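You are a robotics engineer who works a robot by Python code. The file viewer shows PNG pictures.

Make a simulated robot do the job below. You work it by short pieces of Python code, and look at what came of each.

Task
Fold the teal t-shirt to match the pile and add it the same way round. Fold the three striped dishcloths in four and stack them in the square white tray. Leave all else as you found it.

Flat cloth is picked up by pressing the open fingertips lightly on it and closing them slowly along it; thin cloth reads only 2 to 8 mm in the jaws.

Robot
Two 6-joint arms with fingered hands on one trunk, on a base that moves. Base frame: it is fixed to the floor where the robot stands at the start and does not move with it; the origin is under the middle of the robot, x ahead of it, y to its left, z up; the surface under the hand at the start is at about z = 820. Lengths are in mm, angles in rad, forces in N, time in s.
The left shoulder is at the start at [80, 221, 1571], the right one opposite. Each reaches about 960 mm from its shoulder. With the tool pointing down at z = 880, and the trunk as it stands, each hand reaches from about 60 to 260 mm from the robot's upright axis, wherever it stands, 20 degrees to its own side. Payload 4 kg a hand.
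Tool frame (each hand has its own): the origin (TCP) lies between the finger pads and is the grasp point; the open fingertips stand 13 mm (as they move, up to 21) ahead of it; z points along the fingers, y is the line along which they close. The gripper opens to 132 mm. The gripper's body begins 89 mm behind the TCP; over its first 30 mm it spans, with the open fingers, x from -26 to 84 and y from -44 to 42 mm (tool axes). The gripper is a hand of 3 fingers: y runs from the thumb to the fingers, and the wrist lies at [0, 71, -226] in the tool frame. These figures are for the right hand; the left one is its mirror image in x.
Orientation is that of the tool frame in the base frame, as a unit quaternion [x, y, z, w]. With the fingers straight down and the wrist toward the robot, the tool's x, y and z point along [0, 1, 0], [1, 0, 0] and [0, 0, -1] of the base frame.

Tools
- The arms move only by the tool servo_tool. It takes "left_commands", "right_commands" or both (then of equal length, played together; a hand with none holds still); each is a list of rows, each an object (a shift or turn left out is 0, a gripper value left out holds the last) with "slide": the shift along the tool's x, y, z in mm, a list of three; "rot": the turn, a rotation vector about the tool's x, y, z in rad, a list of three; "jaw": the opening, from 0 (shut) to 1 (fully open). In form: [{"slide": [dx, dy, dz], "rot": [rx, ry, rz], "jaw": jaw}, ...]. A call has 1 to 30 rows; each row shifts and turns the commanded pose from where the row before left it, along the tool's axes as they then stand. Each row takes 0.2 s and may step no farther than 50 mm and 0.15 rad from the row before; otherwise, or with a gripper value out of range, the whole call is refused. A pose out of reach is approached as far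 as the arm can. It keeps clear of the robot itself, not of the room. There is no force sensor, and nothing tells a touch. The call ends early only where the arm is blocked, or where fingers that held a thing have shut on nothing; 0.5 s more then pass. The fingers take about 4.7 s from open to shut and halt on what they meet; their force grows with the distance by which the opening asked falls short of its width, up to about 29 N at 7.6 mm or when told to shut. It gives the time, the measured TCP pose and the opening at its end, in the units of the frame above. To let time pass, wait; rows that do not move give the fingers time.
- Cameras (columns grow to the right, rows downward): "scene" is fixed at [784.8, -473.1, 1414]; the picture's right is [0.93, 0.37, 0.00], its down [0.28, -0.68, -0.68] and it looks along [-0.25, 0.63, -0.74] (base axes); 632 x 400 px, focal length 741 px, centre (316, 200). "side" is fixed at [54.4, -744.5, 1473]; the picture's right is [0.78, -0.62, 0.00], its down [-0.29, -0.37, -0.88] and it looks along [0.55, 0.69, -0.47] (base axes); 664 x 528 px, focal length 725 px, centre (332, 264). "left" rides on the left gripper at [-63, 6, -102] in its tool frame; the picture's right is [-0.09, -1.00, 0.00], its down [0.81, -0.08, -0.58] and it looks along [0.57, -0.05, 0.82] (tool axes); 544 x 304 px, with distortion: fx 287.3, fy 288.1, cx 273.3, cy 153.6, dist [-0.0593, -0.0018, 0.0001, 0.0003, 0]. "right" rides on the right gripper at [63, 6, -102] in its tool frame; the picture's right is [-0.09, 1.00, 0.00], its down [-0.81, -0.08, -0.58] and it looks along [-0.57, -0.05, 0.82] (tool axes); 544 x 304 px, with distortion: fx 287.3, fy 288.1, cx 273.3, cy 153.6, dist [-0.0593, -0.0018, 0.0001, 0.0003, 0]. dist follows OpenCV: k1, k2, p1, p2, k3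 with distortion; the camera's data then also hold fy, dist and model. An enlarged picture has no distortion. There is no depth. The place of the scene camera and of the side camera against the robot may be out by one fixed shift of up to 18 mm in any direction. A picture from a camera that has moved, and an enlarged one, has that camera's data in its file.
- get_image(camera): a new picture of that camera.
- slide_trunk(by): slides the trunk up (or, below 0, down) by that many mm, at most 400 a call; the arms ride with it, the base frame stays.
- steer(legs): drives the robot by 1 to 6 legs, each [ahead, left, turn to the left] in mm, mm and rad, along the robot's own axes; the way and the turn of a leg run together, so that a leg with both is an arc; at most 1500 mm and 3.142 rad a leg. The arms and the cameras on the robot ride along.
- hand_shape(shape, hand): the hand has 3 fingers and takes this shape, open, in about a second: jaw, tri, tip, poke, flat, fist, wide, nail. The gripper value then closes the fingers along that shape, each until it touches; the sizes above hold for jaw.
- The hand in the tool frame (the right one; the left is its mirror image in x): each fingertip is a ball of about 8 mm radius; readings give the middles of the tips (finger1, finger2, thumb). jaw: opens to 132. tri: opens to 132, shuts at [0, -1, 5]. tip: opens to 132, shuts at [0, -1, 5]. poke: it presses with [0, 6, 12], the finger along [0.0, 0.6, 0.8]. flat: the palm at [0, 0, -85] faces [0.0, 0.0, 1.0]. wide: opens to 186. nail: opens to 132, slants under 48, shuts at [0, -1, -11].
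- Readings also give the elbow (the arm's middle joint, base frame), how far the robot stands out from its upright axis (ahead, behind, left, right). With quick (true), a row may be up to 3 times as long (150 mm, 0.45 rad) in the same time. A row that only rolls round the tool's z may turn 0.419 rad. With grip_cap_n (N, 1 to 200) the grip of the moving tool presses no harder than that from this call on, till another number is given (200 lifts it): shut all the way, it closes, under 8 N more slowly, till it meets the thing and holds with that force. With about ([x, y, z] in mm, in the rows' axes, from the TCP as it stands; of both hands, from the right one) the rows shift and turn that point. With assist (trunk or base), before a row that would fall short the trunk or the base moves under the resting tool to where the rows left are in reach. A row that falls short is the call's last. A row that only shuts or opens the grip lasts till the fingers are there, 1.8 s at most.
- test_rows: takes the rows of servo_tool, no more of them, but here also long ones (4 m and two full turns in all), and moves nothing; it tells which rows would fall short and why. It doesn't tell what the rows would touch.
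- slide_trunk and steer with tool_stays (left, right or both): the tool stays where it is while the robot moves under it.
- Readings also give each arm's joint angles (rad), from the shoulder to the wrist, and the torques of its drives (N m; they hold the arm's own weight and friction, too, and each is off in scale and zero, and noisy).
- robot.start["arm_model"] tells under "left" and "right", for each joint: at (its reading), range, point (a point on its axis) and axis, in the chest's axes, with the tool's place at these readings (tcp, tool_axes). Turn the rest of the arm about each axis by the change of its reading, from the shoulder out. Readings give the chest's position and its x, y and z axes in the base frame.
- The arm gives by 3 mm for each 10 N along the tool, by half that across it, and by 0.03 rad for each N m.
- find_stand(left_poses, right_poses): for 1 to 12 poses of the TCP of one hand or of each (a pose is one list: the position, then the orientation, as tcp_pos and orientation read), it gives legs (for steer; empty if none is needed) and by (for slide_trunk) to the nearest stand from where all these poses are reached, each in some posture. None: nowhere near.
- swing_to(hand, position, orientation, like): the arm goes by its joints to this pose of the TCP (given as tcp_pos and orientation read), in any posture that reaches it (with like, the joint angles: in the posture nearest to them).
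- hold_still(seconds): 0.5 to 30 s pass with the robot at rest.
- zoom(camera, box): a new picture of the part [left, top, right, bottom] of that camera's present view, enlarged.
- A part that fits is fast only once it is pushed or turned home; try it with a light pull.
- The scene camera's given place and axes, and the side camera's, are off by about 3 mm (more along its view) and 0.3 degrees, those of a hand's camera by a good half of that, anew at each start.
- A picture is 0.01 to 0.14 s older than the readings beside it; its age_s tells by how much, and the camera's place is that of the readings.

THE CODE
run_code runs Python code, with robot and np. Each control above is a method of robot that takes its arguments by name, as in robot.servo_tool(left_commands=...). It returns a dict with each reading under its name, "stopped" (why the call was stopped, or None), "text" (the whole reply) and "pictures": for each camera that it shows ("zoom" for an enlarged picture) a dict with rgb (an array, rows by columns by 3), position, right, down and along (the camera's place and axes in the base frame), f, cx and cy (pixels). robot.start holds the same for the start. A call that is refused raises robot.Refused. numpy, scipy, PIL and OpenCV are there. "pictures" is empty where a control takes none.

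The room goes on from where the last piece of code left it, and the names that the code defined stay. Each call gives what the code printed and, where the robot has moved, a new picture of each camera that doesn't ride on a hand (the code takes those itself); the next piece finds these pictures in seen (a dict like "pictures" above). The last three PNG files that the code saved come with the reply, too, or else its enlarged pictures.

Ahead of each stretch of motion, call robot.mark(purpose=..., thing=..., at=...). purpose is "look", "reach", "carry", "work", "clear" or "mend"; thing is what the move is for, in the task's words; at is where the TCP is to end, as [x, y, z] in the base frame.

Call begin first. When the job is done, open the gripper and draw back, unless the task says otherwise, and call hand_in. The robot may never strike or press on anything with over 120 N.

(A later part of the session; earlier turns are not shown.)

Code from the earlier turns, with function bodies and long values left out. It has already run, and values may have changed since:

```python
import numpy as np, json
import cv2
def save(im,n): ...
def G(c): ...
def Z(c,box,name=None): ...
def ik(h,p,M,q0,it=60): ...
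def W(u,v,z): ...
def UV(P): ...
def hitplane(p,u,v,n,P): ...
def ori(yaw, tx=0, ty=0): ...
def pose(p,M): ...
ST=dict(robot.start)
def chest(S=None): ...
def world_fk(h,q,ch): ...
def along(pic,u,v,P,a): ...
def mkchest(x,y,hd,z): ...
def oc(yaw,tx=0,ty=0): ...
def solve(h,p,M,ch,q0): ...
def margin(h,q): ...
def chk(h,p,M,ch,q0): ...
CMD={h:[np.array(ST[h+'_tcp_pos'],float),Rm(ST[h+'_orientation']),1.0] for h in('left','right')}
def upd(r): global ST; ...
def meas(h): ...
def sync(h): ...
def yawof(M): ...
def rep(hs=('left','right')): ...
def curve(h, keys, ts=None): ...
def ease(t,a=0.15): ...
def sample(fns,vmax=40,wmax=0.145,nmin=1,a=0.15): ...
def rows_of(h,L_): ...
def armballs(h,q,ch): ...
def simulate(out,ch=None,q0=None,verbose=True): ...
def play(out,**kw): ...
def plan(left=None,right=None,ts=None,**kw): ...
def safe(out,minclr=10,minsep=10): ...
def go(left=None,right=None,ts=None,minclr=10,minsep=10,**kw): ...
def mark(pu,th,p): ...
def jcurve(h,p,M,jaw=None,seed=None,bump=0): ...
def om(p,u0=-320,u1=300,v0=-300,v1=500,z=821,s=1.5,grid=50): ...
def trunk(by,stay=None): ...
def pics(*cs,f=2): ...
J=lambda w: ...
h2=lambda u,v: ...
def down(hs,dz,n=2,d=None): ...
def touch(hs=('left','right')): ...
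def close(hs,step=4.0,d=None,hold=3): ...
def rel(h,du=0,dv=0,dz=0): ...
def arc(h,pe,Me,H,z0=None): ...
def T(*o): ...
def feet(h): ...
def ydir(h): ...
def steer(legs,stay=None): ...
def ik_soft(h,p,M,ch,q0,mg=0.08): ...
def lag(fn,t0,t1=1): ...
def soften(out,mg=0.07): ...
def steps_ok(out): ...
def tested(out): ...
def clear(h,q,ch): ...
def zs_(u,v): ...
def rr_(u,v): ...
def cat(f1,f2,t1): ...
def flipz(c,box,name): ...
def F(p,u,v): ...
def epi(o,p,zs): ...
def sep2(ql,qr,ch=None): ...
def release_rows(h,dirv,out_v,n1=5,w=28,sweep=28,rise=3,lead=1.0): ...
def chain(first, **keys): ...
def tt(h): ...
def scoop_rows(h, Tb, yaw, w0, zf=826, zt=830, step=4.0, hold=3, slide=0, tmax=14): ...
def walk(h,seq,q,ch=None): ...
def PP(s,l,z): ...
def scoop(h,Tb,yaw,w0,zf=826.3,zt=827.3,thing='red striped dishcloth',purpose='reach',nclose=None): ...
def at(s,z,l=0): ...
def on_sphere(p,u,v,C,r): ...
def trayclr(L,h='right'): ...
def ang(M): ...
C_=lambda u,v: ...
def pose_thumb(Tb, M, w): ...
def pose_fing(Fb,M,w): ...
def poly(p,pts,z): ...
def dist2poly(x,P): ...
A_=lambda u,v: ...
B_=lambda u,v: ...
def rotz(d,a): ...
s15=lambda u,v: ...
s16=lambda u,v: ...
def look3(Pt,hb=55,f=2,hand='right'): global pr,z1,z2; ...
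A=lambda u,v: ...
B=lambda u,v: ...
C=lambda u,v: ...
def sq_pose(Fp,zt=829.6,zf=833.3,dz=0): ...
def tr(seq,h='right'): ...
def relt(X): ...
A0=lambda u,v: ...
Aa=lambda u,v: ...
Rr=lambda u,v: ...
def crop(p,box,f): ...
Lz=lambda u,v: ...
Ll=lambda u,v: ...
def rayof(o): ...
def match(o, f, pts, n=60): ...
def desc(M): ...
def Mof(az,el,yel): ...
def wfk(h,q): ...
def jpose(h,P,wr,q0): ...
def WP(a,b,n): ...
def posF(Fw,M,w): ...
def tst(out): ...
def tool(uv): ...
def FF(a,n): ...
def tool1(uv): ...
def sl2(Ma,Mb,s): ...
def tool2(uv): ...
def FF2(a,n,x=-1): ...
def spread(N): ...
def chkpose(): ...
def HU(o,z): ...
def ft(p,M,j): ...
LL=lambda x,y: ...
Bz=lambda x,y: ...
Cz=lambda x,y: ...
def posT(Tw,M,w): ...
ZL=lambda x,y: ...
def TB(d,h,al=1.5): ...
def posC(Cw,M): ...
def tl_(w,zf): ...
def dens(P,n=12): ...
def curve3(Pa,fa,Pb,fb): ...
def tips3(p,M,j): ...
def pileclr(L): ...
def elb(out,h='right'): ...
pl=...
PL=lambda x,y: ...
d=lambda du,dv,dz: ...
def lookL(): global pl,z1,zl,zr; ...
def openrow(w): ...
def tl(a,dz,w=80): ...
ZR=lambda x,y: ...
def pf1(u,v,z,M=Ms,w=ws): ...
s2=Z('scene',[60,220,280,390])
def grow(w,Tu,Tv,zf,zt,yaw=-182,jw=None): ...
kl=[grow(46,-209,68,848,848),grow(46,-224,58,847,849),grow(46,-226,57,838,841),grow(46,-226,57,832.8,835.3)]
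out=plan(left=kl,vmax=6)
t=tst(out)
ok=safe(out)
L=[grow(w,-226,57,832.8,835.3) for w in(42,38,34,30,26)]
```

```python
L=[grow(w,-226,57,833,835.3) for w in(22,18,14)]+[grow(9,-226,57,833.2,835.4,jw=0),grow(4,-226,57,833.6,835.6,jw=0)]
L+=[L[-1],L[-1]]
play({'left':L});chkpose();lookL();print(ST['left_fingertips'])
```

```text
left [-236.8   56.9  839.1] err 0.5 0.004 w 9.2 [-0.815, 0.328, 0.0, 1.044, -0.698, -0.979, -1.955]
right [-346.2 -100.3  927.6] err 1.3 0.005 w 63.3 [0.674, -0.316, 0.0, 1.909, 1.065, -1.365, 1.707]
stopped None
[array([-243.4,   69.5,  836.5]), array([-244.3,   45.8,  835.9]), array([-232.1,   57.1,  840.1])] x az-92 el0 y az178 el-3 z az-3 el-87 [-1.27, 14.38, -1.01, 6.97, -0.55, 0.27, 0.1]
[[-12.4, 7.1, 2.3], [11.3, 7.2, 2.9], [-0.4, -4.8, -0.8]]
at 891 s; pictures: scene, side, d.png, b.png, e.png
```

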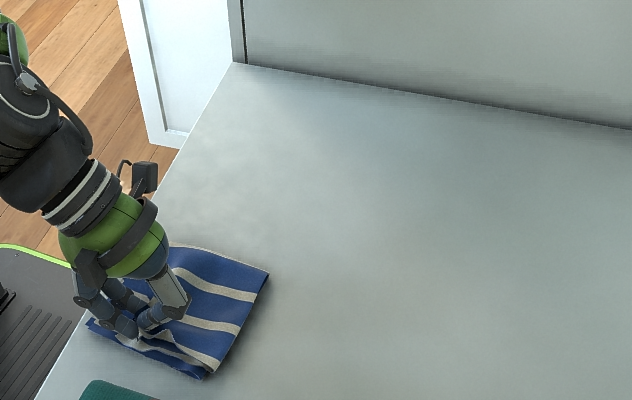

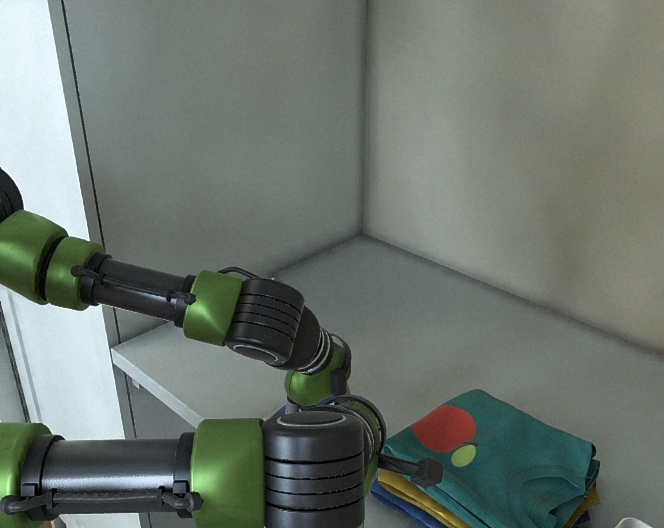

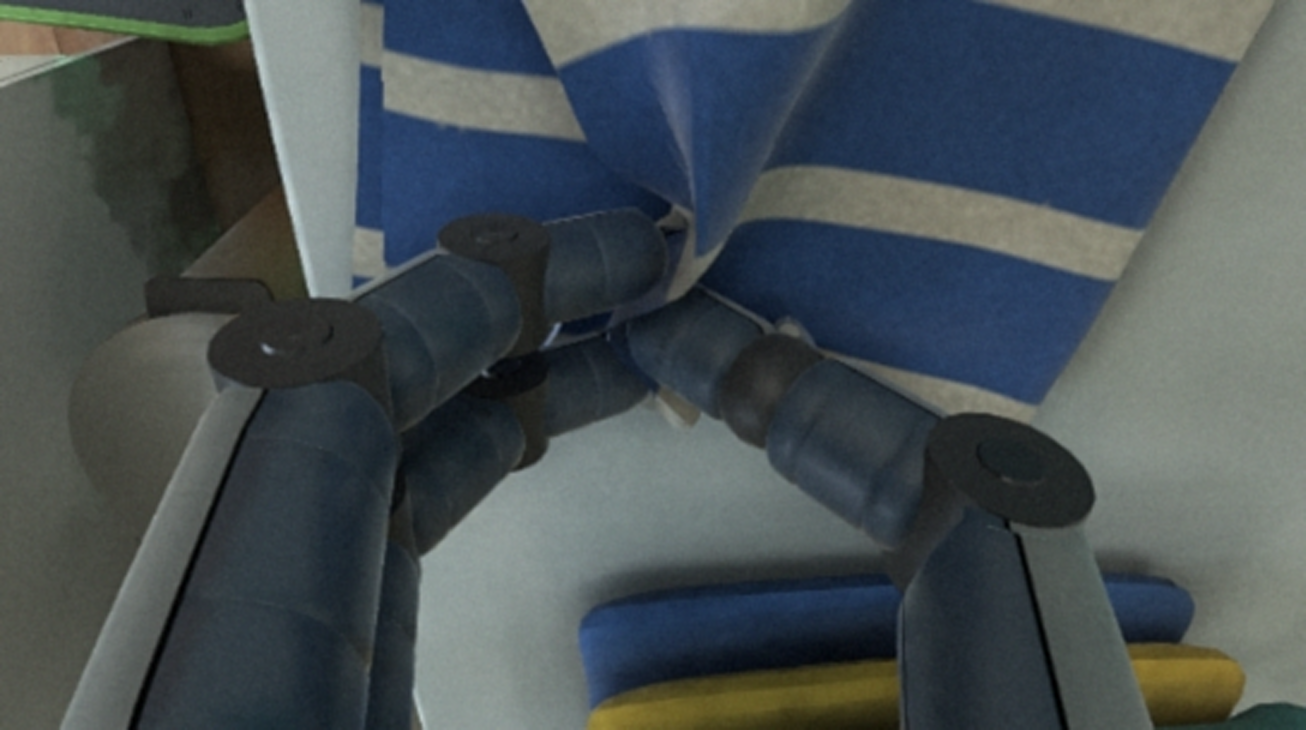

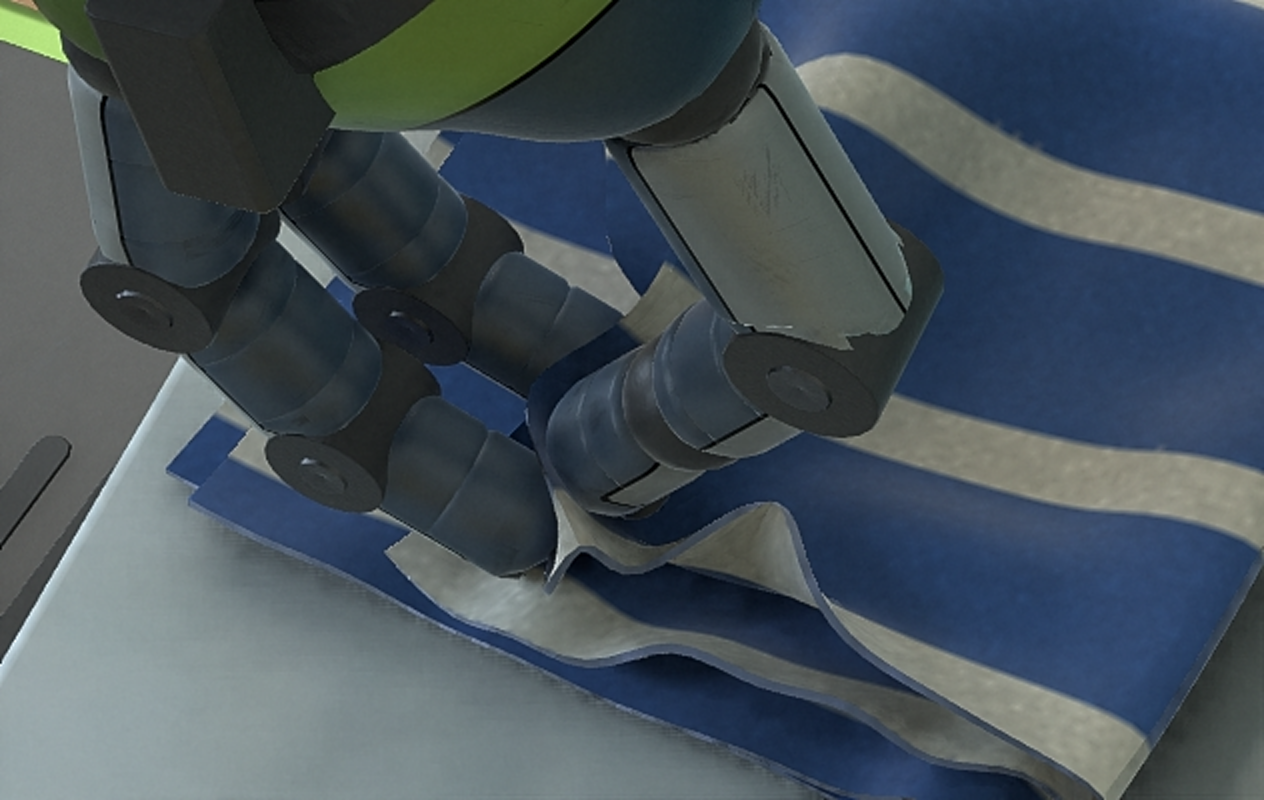

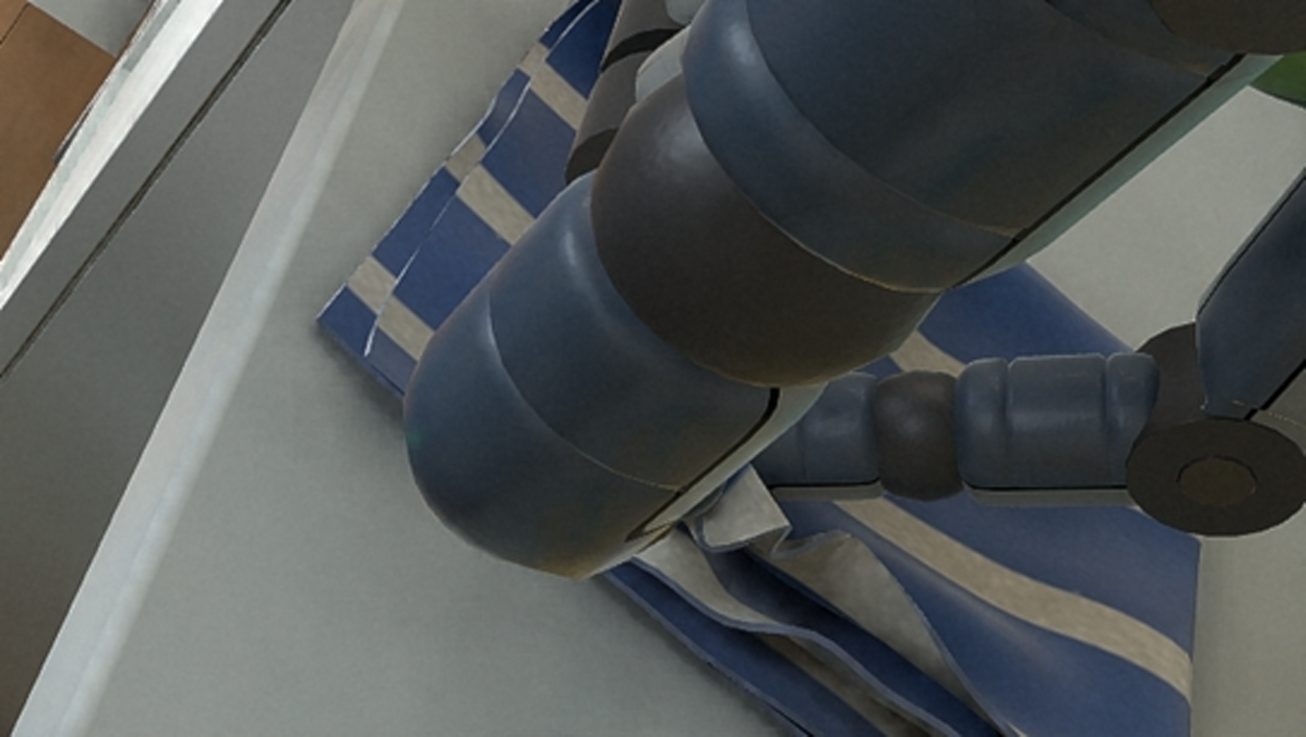

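```python
p0,M0=CMD['left'][0].copy(),CMD['left'][1].copy()
kl=[(p0+d(-4,1,9),oc(-183,0,0),0),(p0+d(-12,5,22),oc(-186,-6,0),0)]
out=plan(left=kl,vmax=6);t=tst(out);print(len(out['left']),t[:60])
if t.startswith('every row'):
    mark('mend','blue striped dishcloth',kl[-1][0]);play(out);chkpose();lookL();print(ST['left_fingertips'])
    s2=Z('scene',[60,220,280,390]);save(cv2.resize(s2['rgb'],None,fx=2,fy=2,interpolation=cv2.INTER_CUBIC),'b.png')
```

```text
7 every row is in reach
left fingertips at the last pose, as n
left [-249.    62.1  860.8] err 0.4 0.007 w 7.8 [-0.771, 0.321, 0.0, 1.147, -0.475, -1.068, -2.204]
right [-346.1 -100.2  927.5] err 1.2 0.005 w 63.3 [0.674, -0.316, 0.0, 1.909, 1.065, -1.367, 1.707]
stopped None
[array([-254.9,   75.2,  859.2]), array([-257.6,   51.6,  858.6]), array([-244.1,   62. ,  861.1])] x az-96 el0 y az174 el6 z az174 el-84 [-0.9, 14.54, -0.7, 7.48, -0.33, 0.26, 0.02]
[[-12.4, 7.1, 2.3], [11.3, 7.2, 2.9], [-0.4, -4.8, -0.8]]
at 893 s; pictures: scene, side, d.png, e.png, b.png
```

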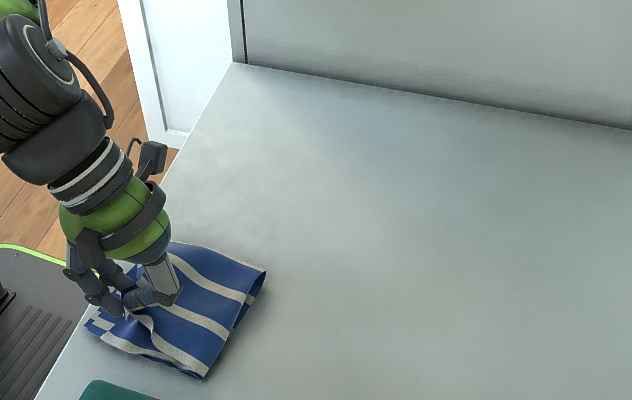

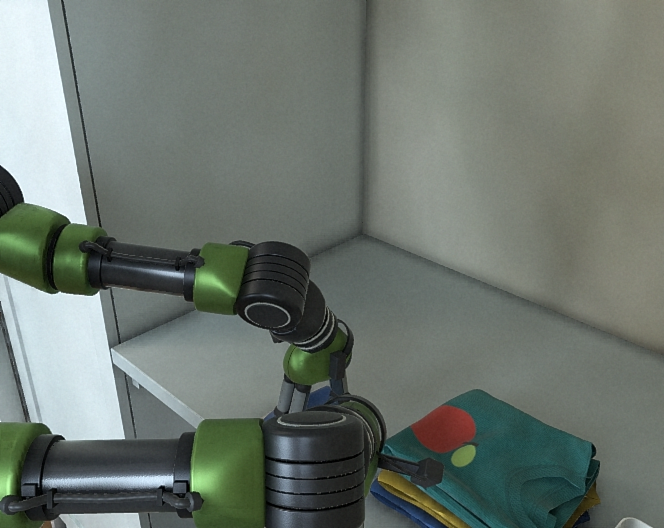

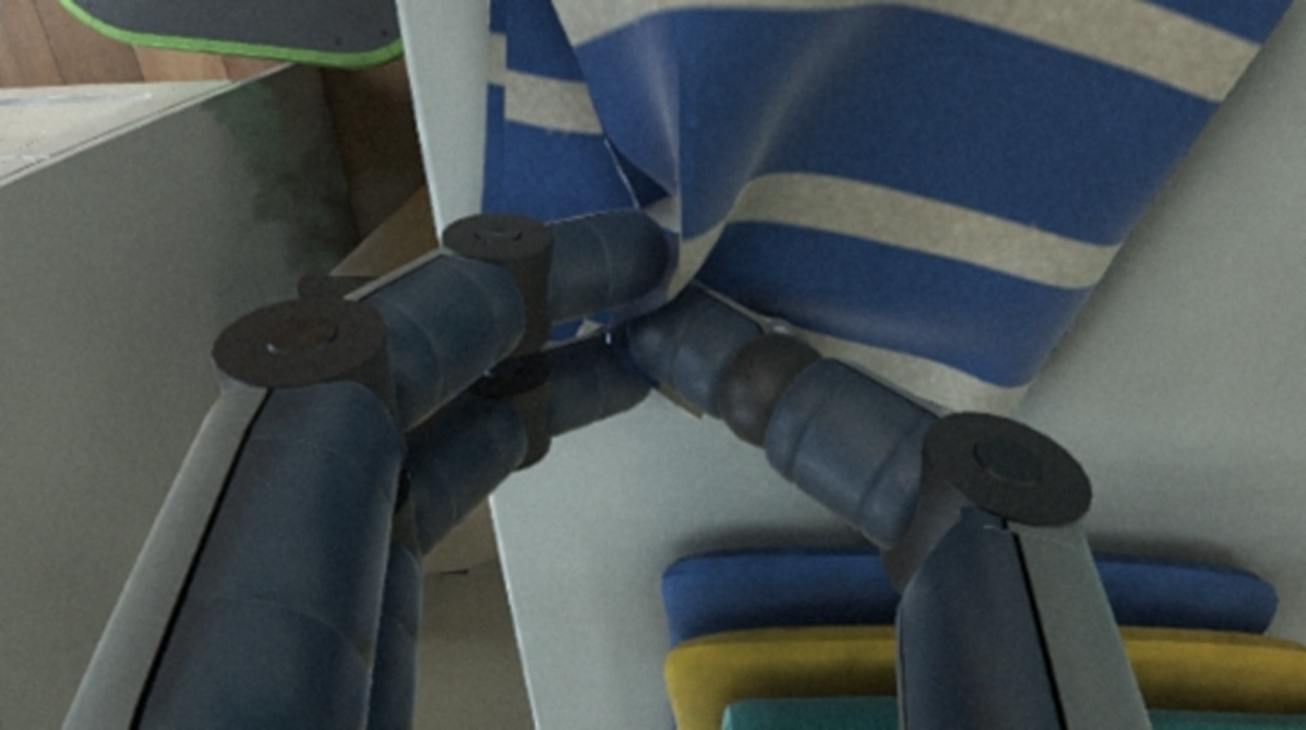

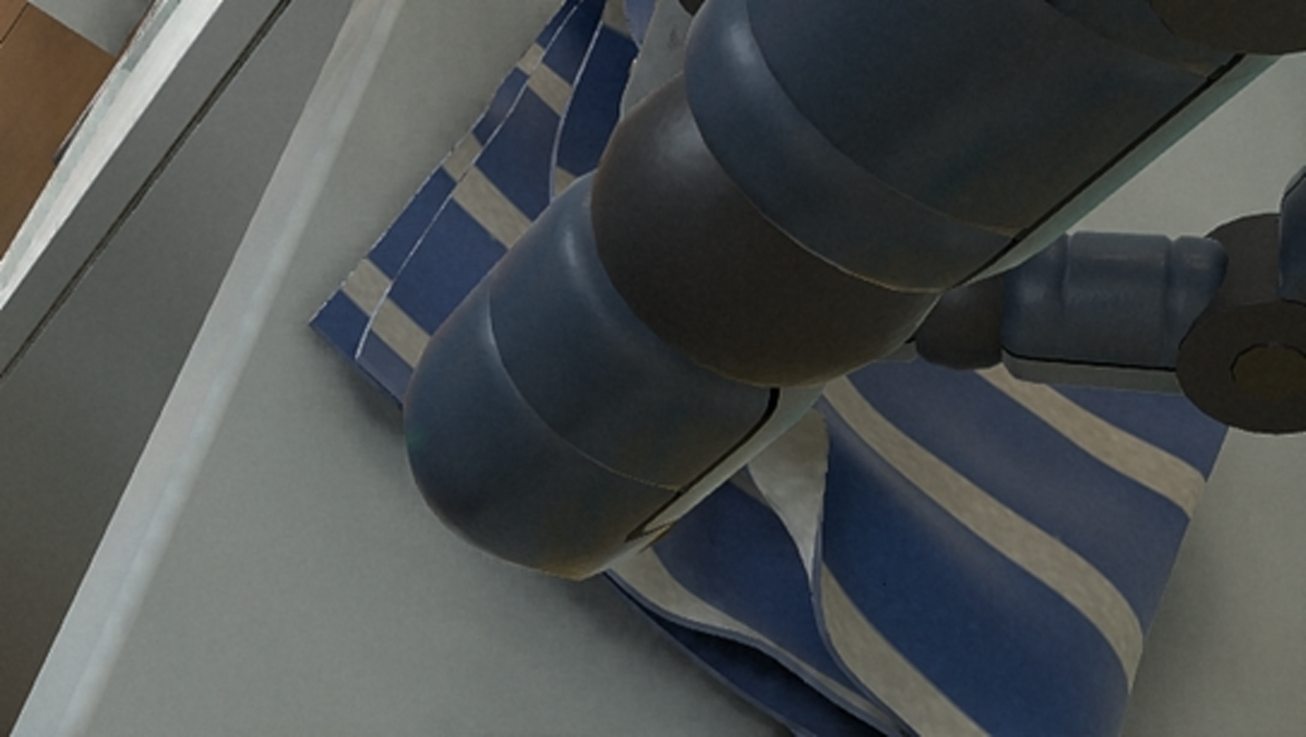

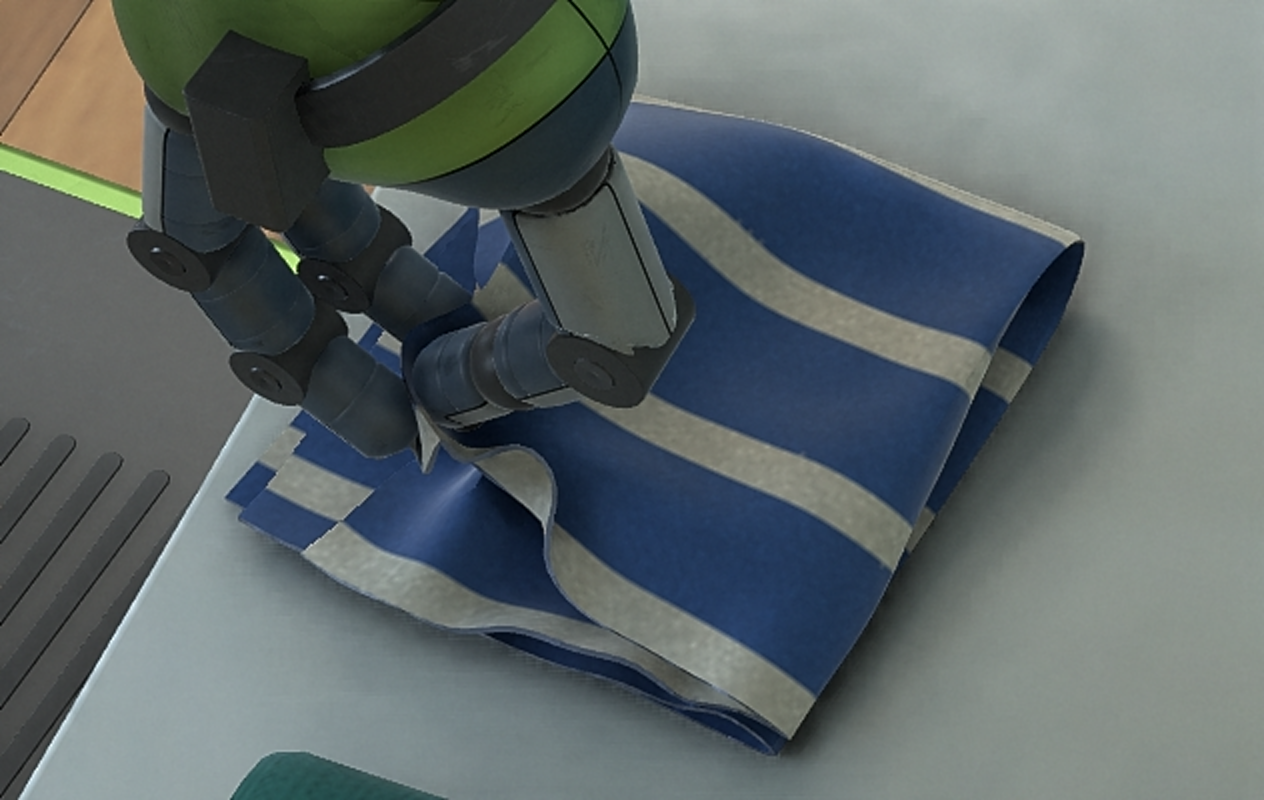

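```python
h2s=lambda x,y:(s2,)+h2(x,y)
print('L1',HU(h2s(225,498),822),'L2',HU(h2s(238,519),825),'L3',HU(h2s(301,553),827),'far',HU(h2s(778,755),822),'closed',HU(h2s(1082,245),835))
Mr=oc(-188,-12,0)
Tt=np.array([-247,61.])
pdown=W(Tt[0],Tt[1],841)-Mr@np.array([-.4,-4.8,-.8])
out=plan(left=[(pdown,Mr,0)],vmax=6)
def orow(w,zt,du=0,M=Mr): return (W(Tt[0]+du,Tt[1],zt)-M@np.array([0,-w/2-8.8,4]),M,J(w))
L=[orow(w,z) for w,z in((13,837.5),(18,837),(23,837),(28,837),(33,837))]
L[0]=((L[0][0]+pdown)/2,Mr,0);L.insert(1,orow(13,837.5))
out['left']+=L
for r_ in out['left'][-7:]: print(tips3(*r_))
t=tst(out);print(len(out['left']),t[:60]);ok=safe(out)
if ok and t.startswith('every row'):
    mark('mend','blue striped dishcloth',L[-1][0]);play(out);chkpose();lookL();print(ST['left_fingertips'])
    s2=Z('scene',[60,220,280,390]);save(cv2.resize(s2['rgb'],None,fx=2,fy=2,interpolation=cv2.INTER_CUBIC),'b.png')
```

```text
L1 [-295.3   43.5  822. ] L2 [-289.    38.1  825. ] L3 [-272.3   33.1  827. ] far [-166.9   18.4  822. ] closed [-144.1  139.8  835. ]
[array([-262.3,   50.6,  838. ]), array([-259. ,   74.4,  838. ]), array([-244.9,   60.3,  835.6])]
[array([-266.9,   51.5,  839.7]), array([-263.5,   75.2,  839.7]), array([-249.5,   61.2,  837.3])]
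[array([-277.7,   53.2,  842.7]), array([-274.4,   77. ,  842.7]), array([-247.8,   61.1,  837.7])]
[array([-282.6,   53.9,  843.3]), array([-279.2,   77.6,  843.3]), array([-247.8,   61.1,  837.2])]
[array([-287.4,   54.6,  844.3]), array([-284.1,   78.3,  844.3]), array([-247.8,   61.1,  837.2])]
[array([-292.3,   55.2,  845.3]), array([-288.9,   79. ,  845.3]), array([-247.8,   61.1,  837.2])]
[array([-297.1,   55.9,  846.4]), array([-293.8,   79.7,  846.4]), array([-247.8,   61.1,  837.2])]
10 every row is in reach
left fingertips at the last pose, as n
rows 10 [ikerr,jmargin,clear,dq] {'left': [0, 0.72, (97, 'cam/top'), 0.05]} sep 118 {'left': [-0.76, 0.35, 0.0, 1.07, -0.37, -1.08, -2.28]}
left [-270.5   64.4  846. ] err 0.3 0.003 w 32.1 [-0.763, 0.337, 0.0, 1.091, -0.37, -1.082, -2.278]
right [-346.2 -100.2  927.6] err 1.3 0.005 w 63.3 [0.674, -0.316, 0.0, 1.909, 1.065, -1.367, 1.707]
stopped None
[array([-293.6,   79.1,  846.1]), array([-296.1,   55.5,  845.7]), array([-247.2,   61. ,  836.6])] x az-98 el0 y az172 el12 z az173 el-78 [-1.72, 14.56, -0.75, 7.45, -0.24, 0.18, 0.05]
[[-11.3, 24.4, 5.0], [12.4, 23.6, 5.3], [0.2, -25.0, 4.4]]
at 895 s; pictures: scene, side, d.png, e.png, b.png
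```

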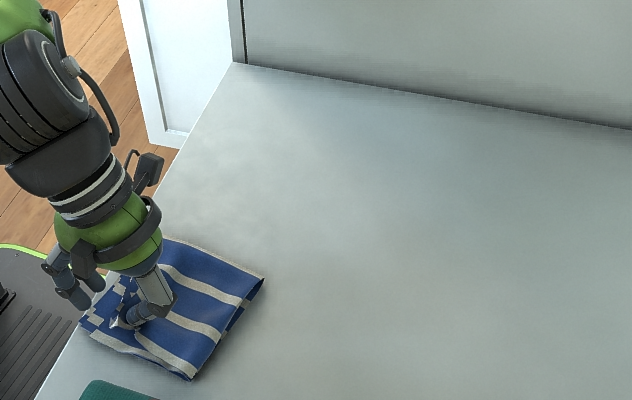

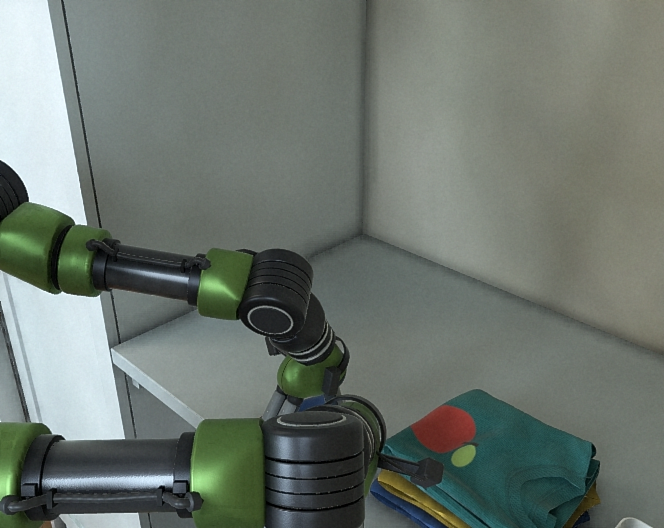

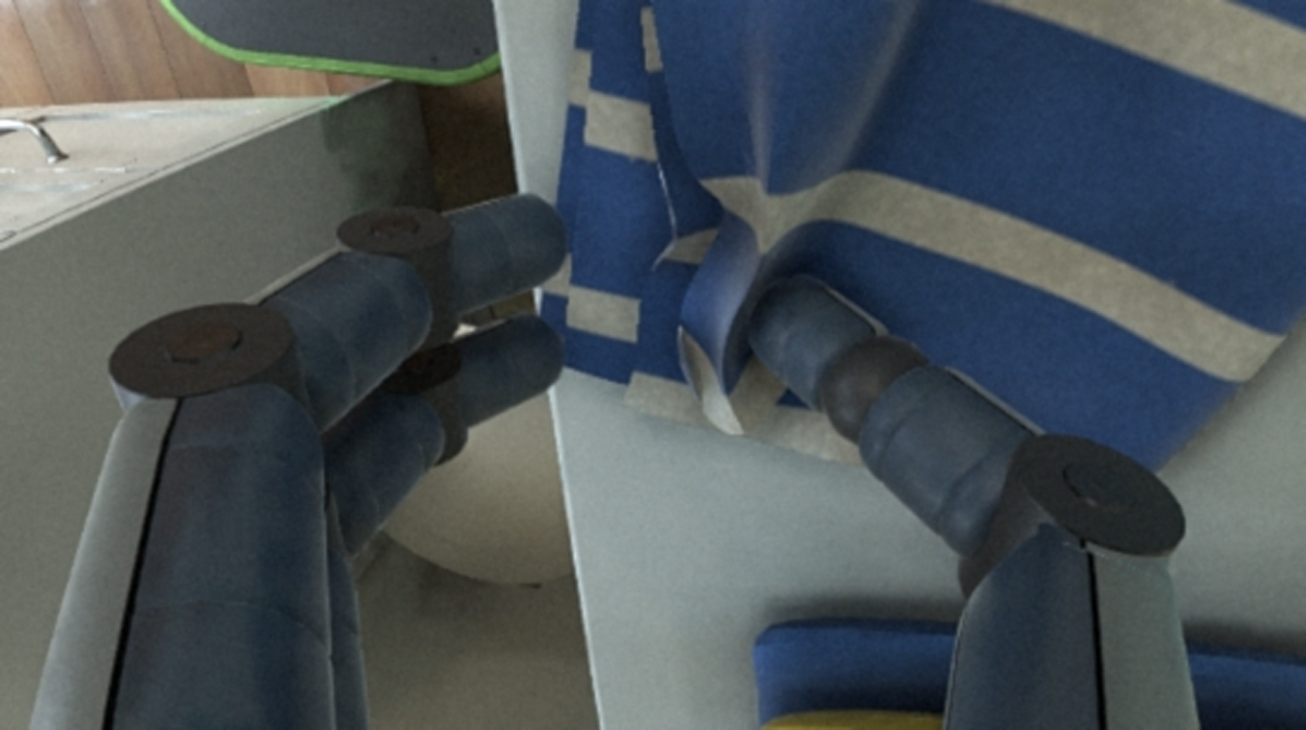

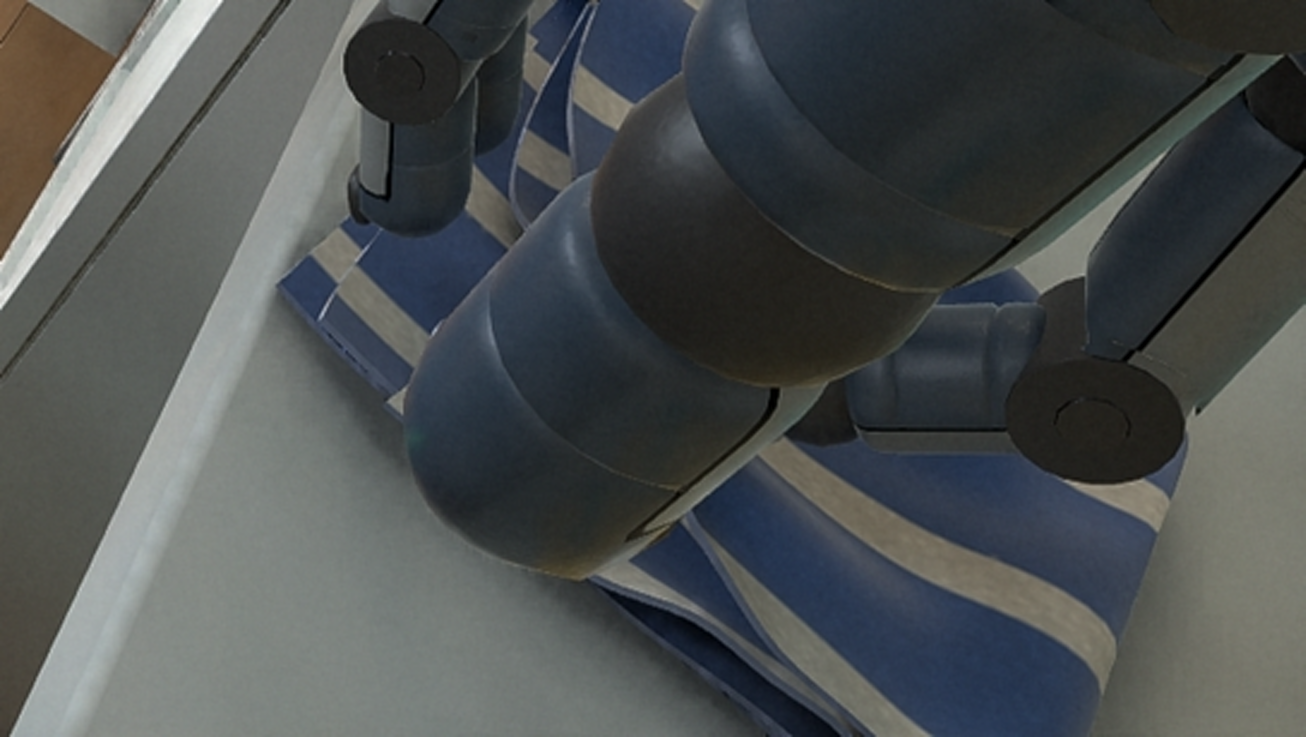

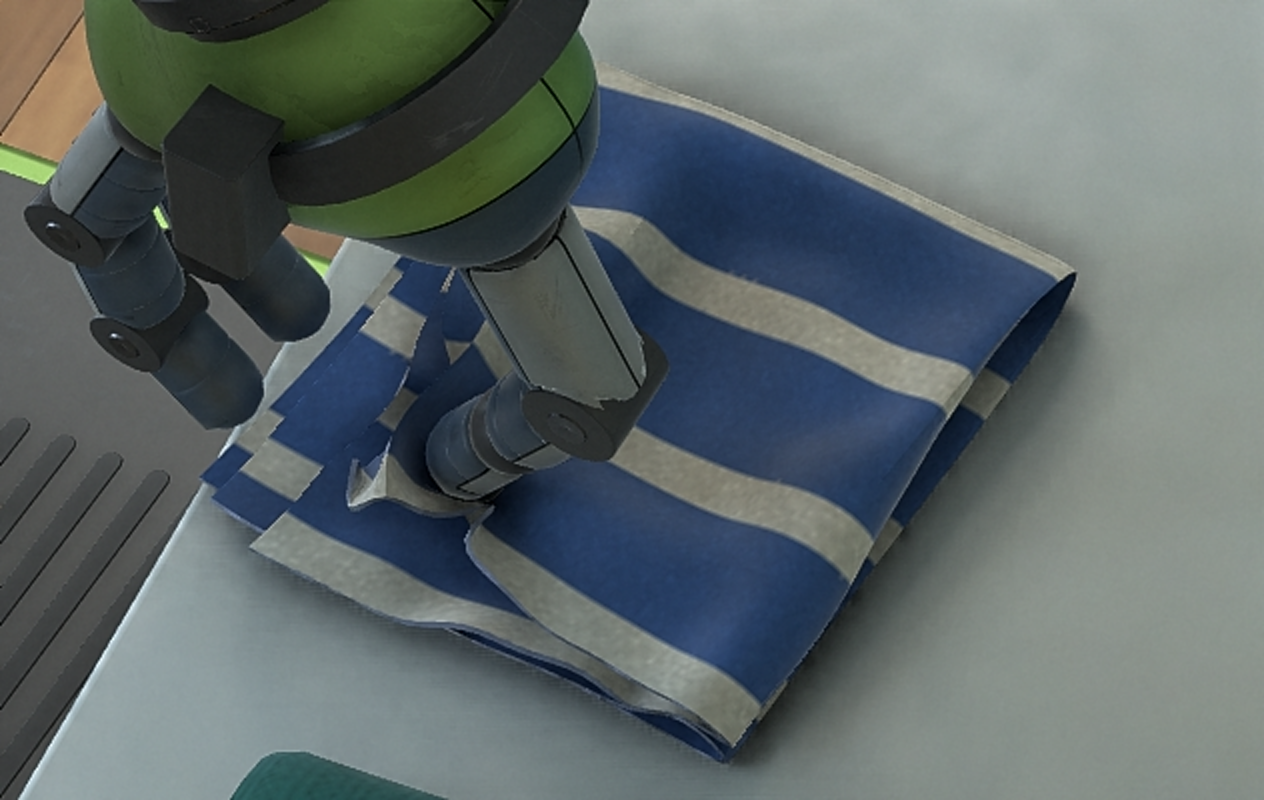

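```python
z1=Z('scene',[85,295,165,347]);save(cv2.resize(z1['rgb'],None,fx=2,fy=2,interpolation=cv2.INTER_CUBIC),'b.png')
zl=Z('left',[220,50,420,200]);save(cv2.resize(zl['rgb'],None,fx=2,fy=2,interpolation=cv2.INTER_CUBIC),'d.png')
```

```text
at 895 s; pictures: b.png, d.png
```

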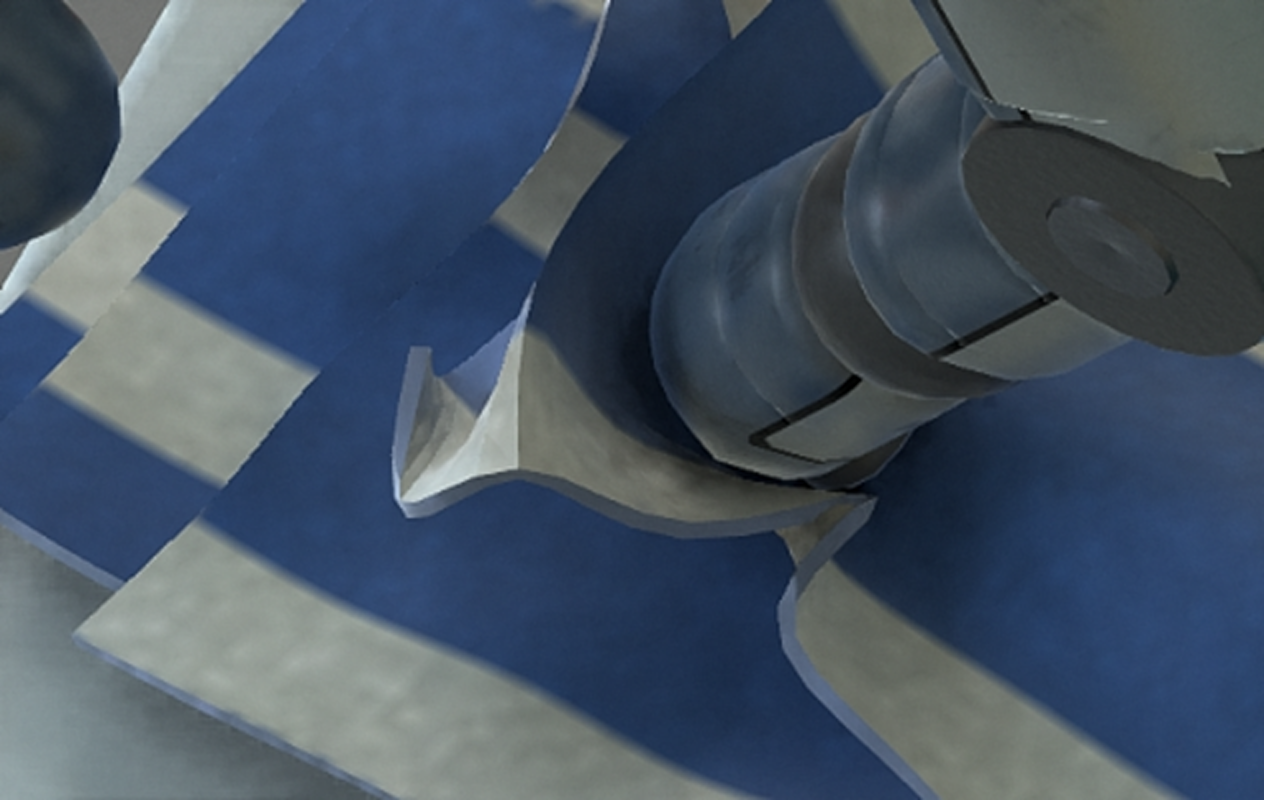

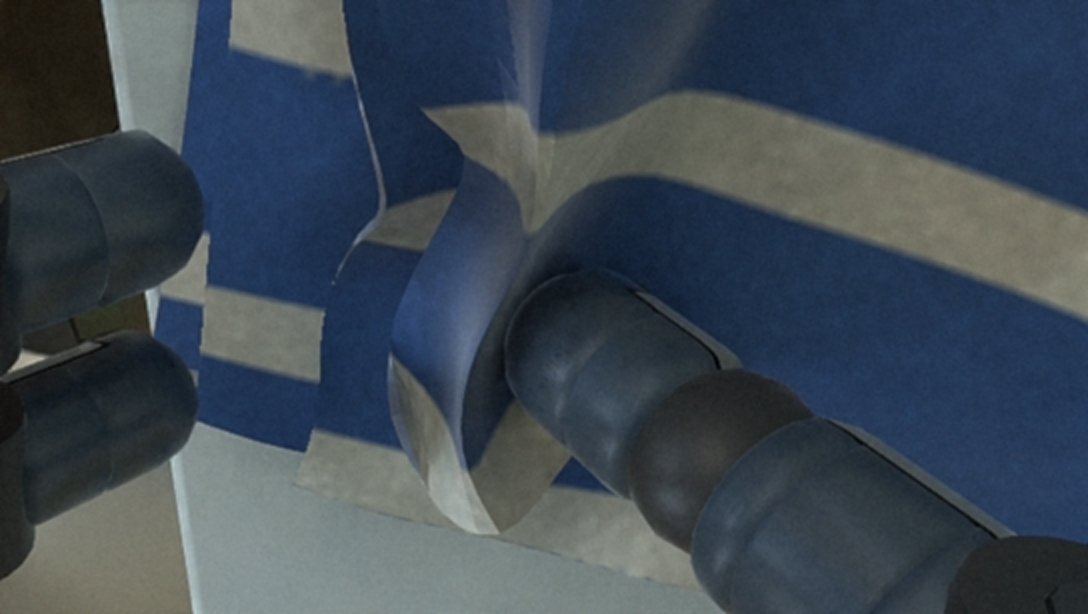

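```python
def trow(u,v,z,M=Mr,w=33): return (W(u,v,z)-M@np.array([0,-w/2-8.8,4]),M,J(w))
Mr2=oc(-184,-12,0)
kl=[trow(-248,59,840.5),trow(-256,52,839.5,Mr2),trow(-266,44,838,Mr2),trow(-273,39,838,Mr2)]
out=plan(left=kl,vmax=7);t=tst(out);print(len(out['left']),t[:60]);ok=safe(out)
def lookL2():
    global s2,z1,pl
    pl=G('left');save(cv2.resize(pl['rgb'],None,fx=2.4,fy=2.4,interpolation=cv2.INTER_CUBIC),'d.png')
    s2=Z('scene',[50,220,270,390]);save(cv2.resize(s2['rgb'],None,fx=2,fy=2,interpolation=cv2.INTER_CUBIC),'t.png')
    z1=Z('scene',[60,295,160,360]);save(cv2.resize(z1['rgb'],None,fx=2,fy=2,interpolation=cv2.INTER_CUBIC),'b.png')
    p,M=meas('left');print([UV(p+M@np.array(c)) for c in ST['left_fingertips']],desc(M))
if ok and t.startswith('every row'):
    mark('mend','blue striped dishcloth',kl[-1][0]);play(out);chkpose();lookL2()
```

```text
8 every row is in reach
left fingertips at the last pose, as n
rows 8 [ikerr,jmargin,clear,dq] {'left': [0, 0.72, (103, 'cam/top'), 0.04]} sep 87 {'left': [-0.83, 0.36, 0.0, 1.05, -0.41, -1.13, -2.13]}
left [-296.7   40.7  846.9] err 0.3 0.003 w 32.3 [-0.836, 0.354, 0.0, 1.07, -0.415, -1.134, -2.129]
right [-346.2 -100.3  927.5] err 1.3 0.005 w 63.3 [0.674, -0.316, 0.0, 1.909, 1.065, -1.367, 1.707]
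stopped None
[array([-320.7,   53.6,  847.1]), array([-321.6,   29.9,  846.6]), array([-271.8,   39.7,  838.4])] x az-94 el-0 y az176 el12 z az175 el-78
at 897 s; pictures: scene, side, d.png, t.png, b.png
```

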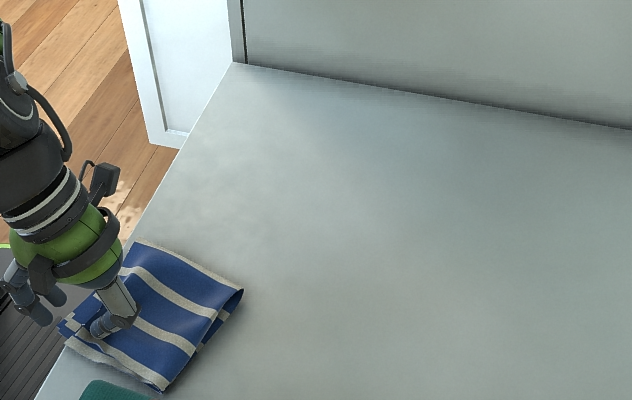

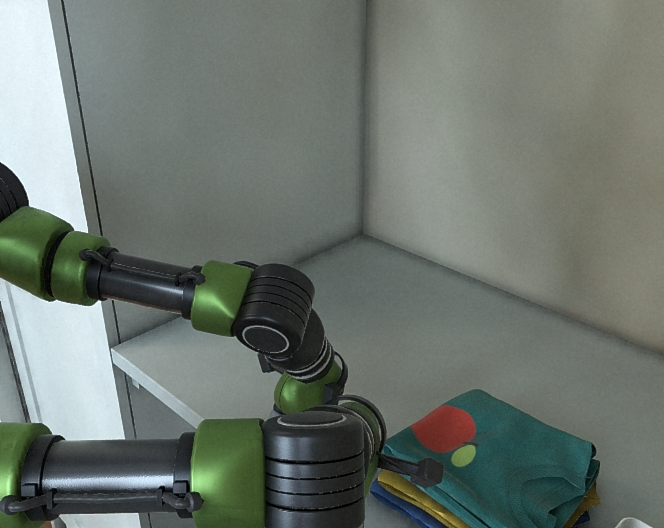

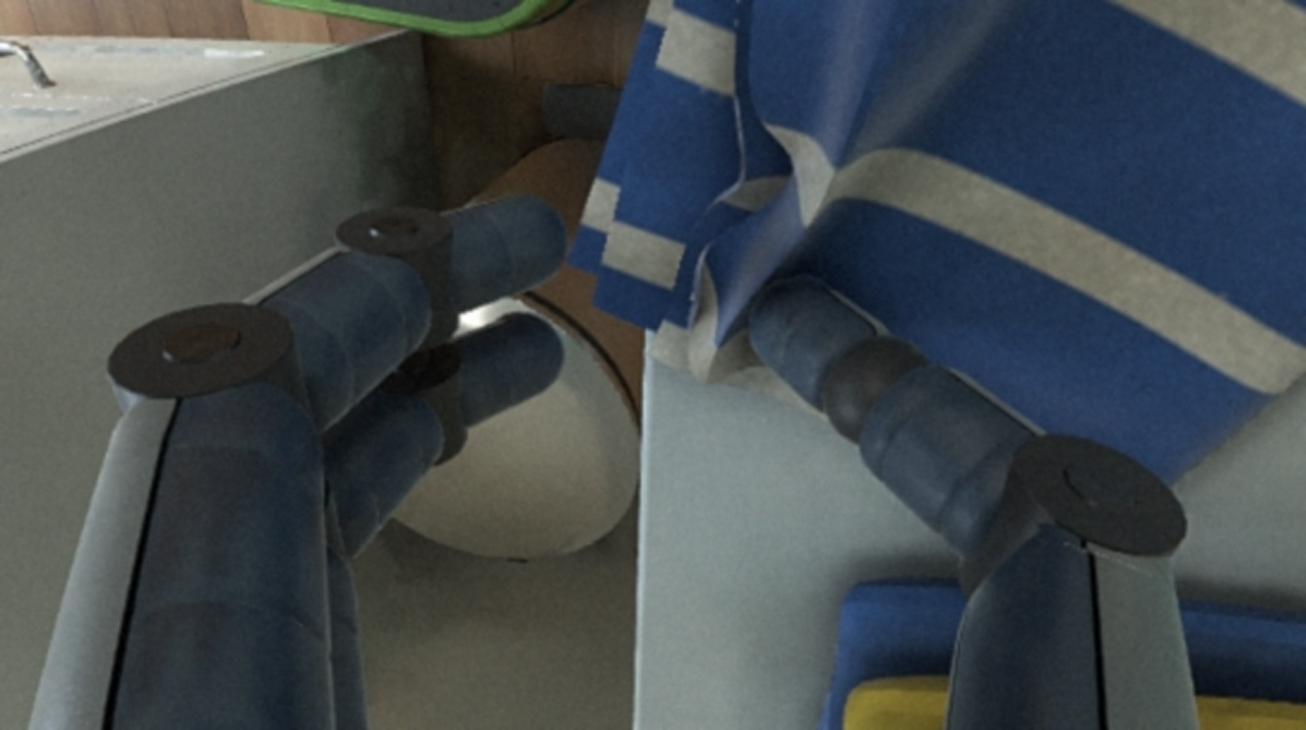

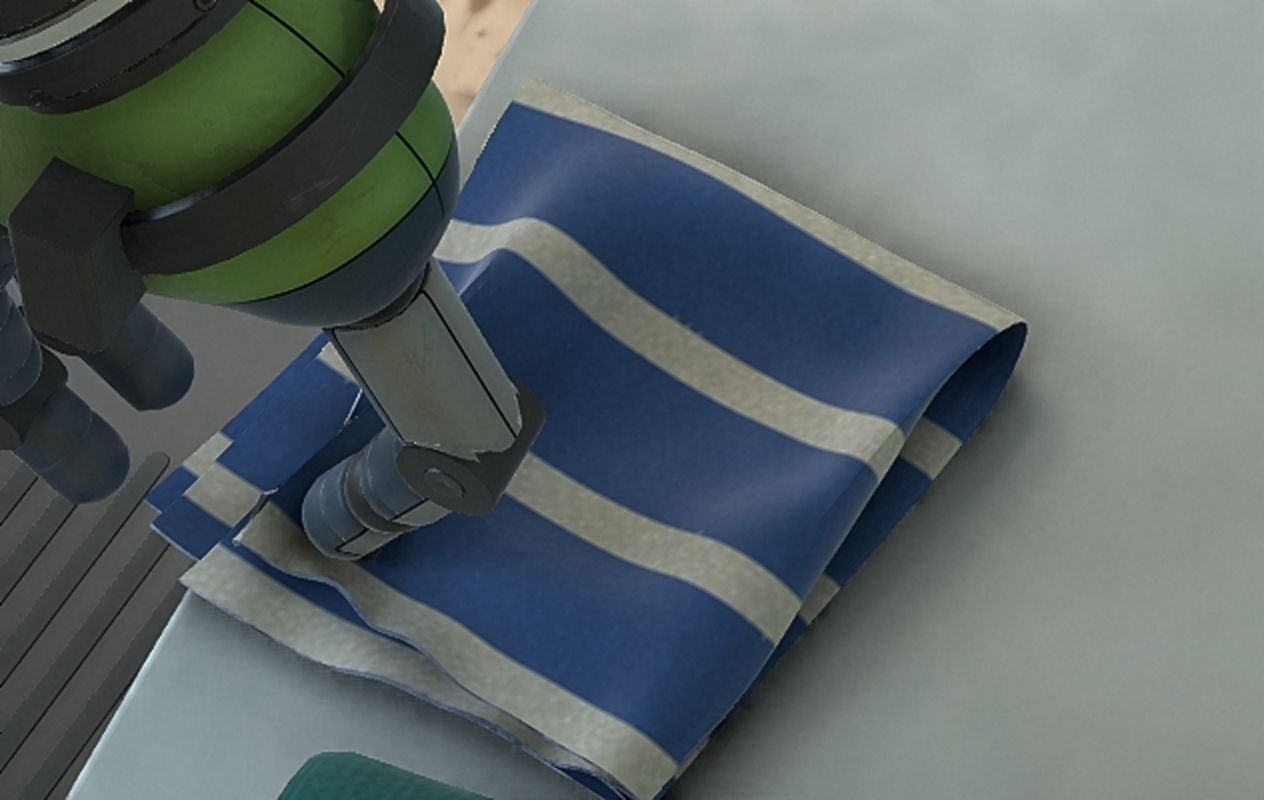

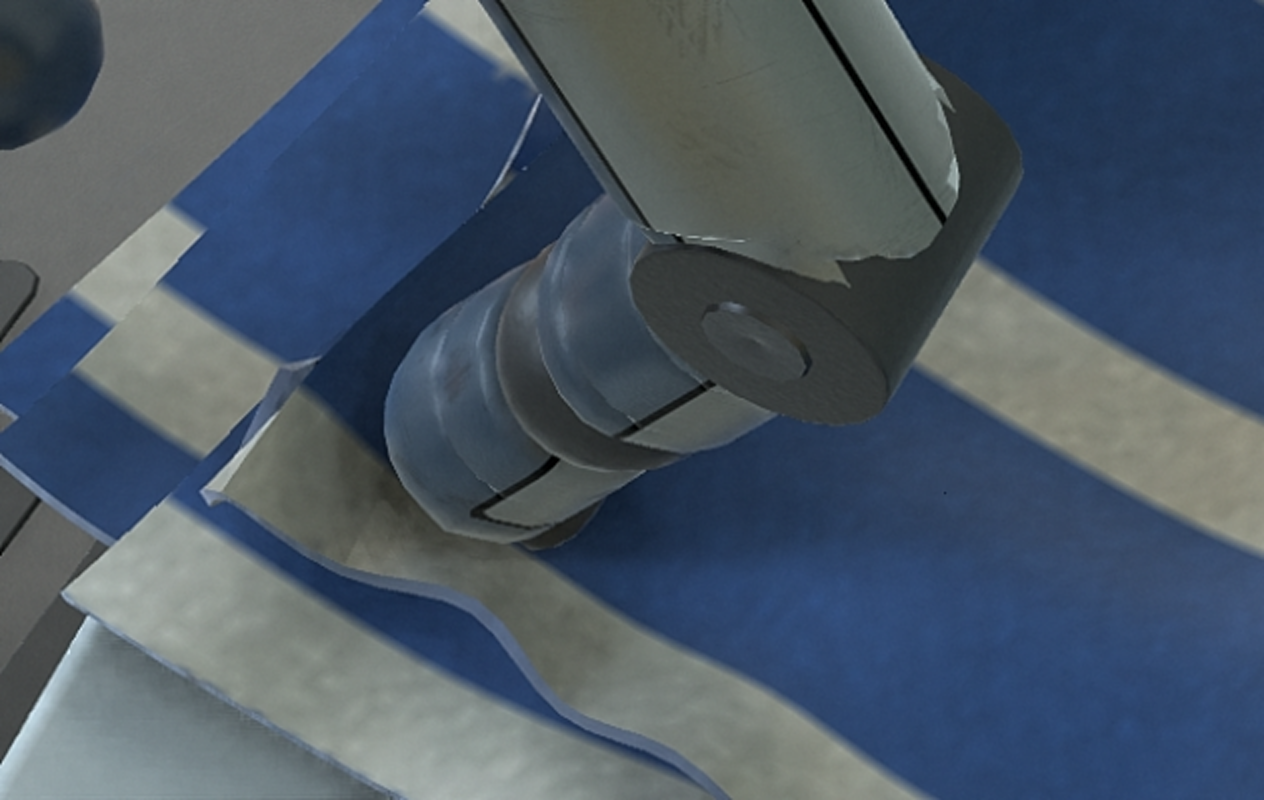

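```python
zl=Z('left',[235,70,355,170]);save(cv2.resize(zl['rgb'],None,fx=2,fy=2,interpolation=cv2.INTER_CUBIC),'d.png')
zr=Z('right',[150,110,250,170]);save(cv2.resize(zr['rgb'][::-1,::-1],None,fx=2.4,fy=2.4,interpolation=cv2.INTER_CUBIC),'e.png')
print('bend',T(B(212,497),PL(703,380)),'tip',T(B(300,362),PL(705,255)))
print('L1',T(h2s(145,498),PL(565,262)),'L2',T(h2s(150,525),PL(592,305)),'L3',T(h2s(180,580),PL(650,358)))
```

```text
bend (array([-289.2,   24.7,  836.4]), [0.4, 0.4]) tip (array([-293.7,   44.5,  823.3]), [2.0, 2.0])
L1 (array([-322. ,   38.3,  819.1]), [0.3, 0.3]) L2 (array([-315.4,   30.9,  823.1]), [0.0, 0.0]) L3 (array([-302.4,   20.2,  824.5]), [0.3, 0.3])
at 897 s; pictures: d.png, e.png
```

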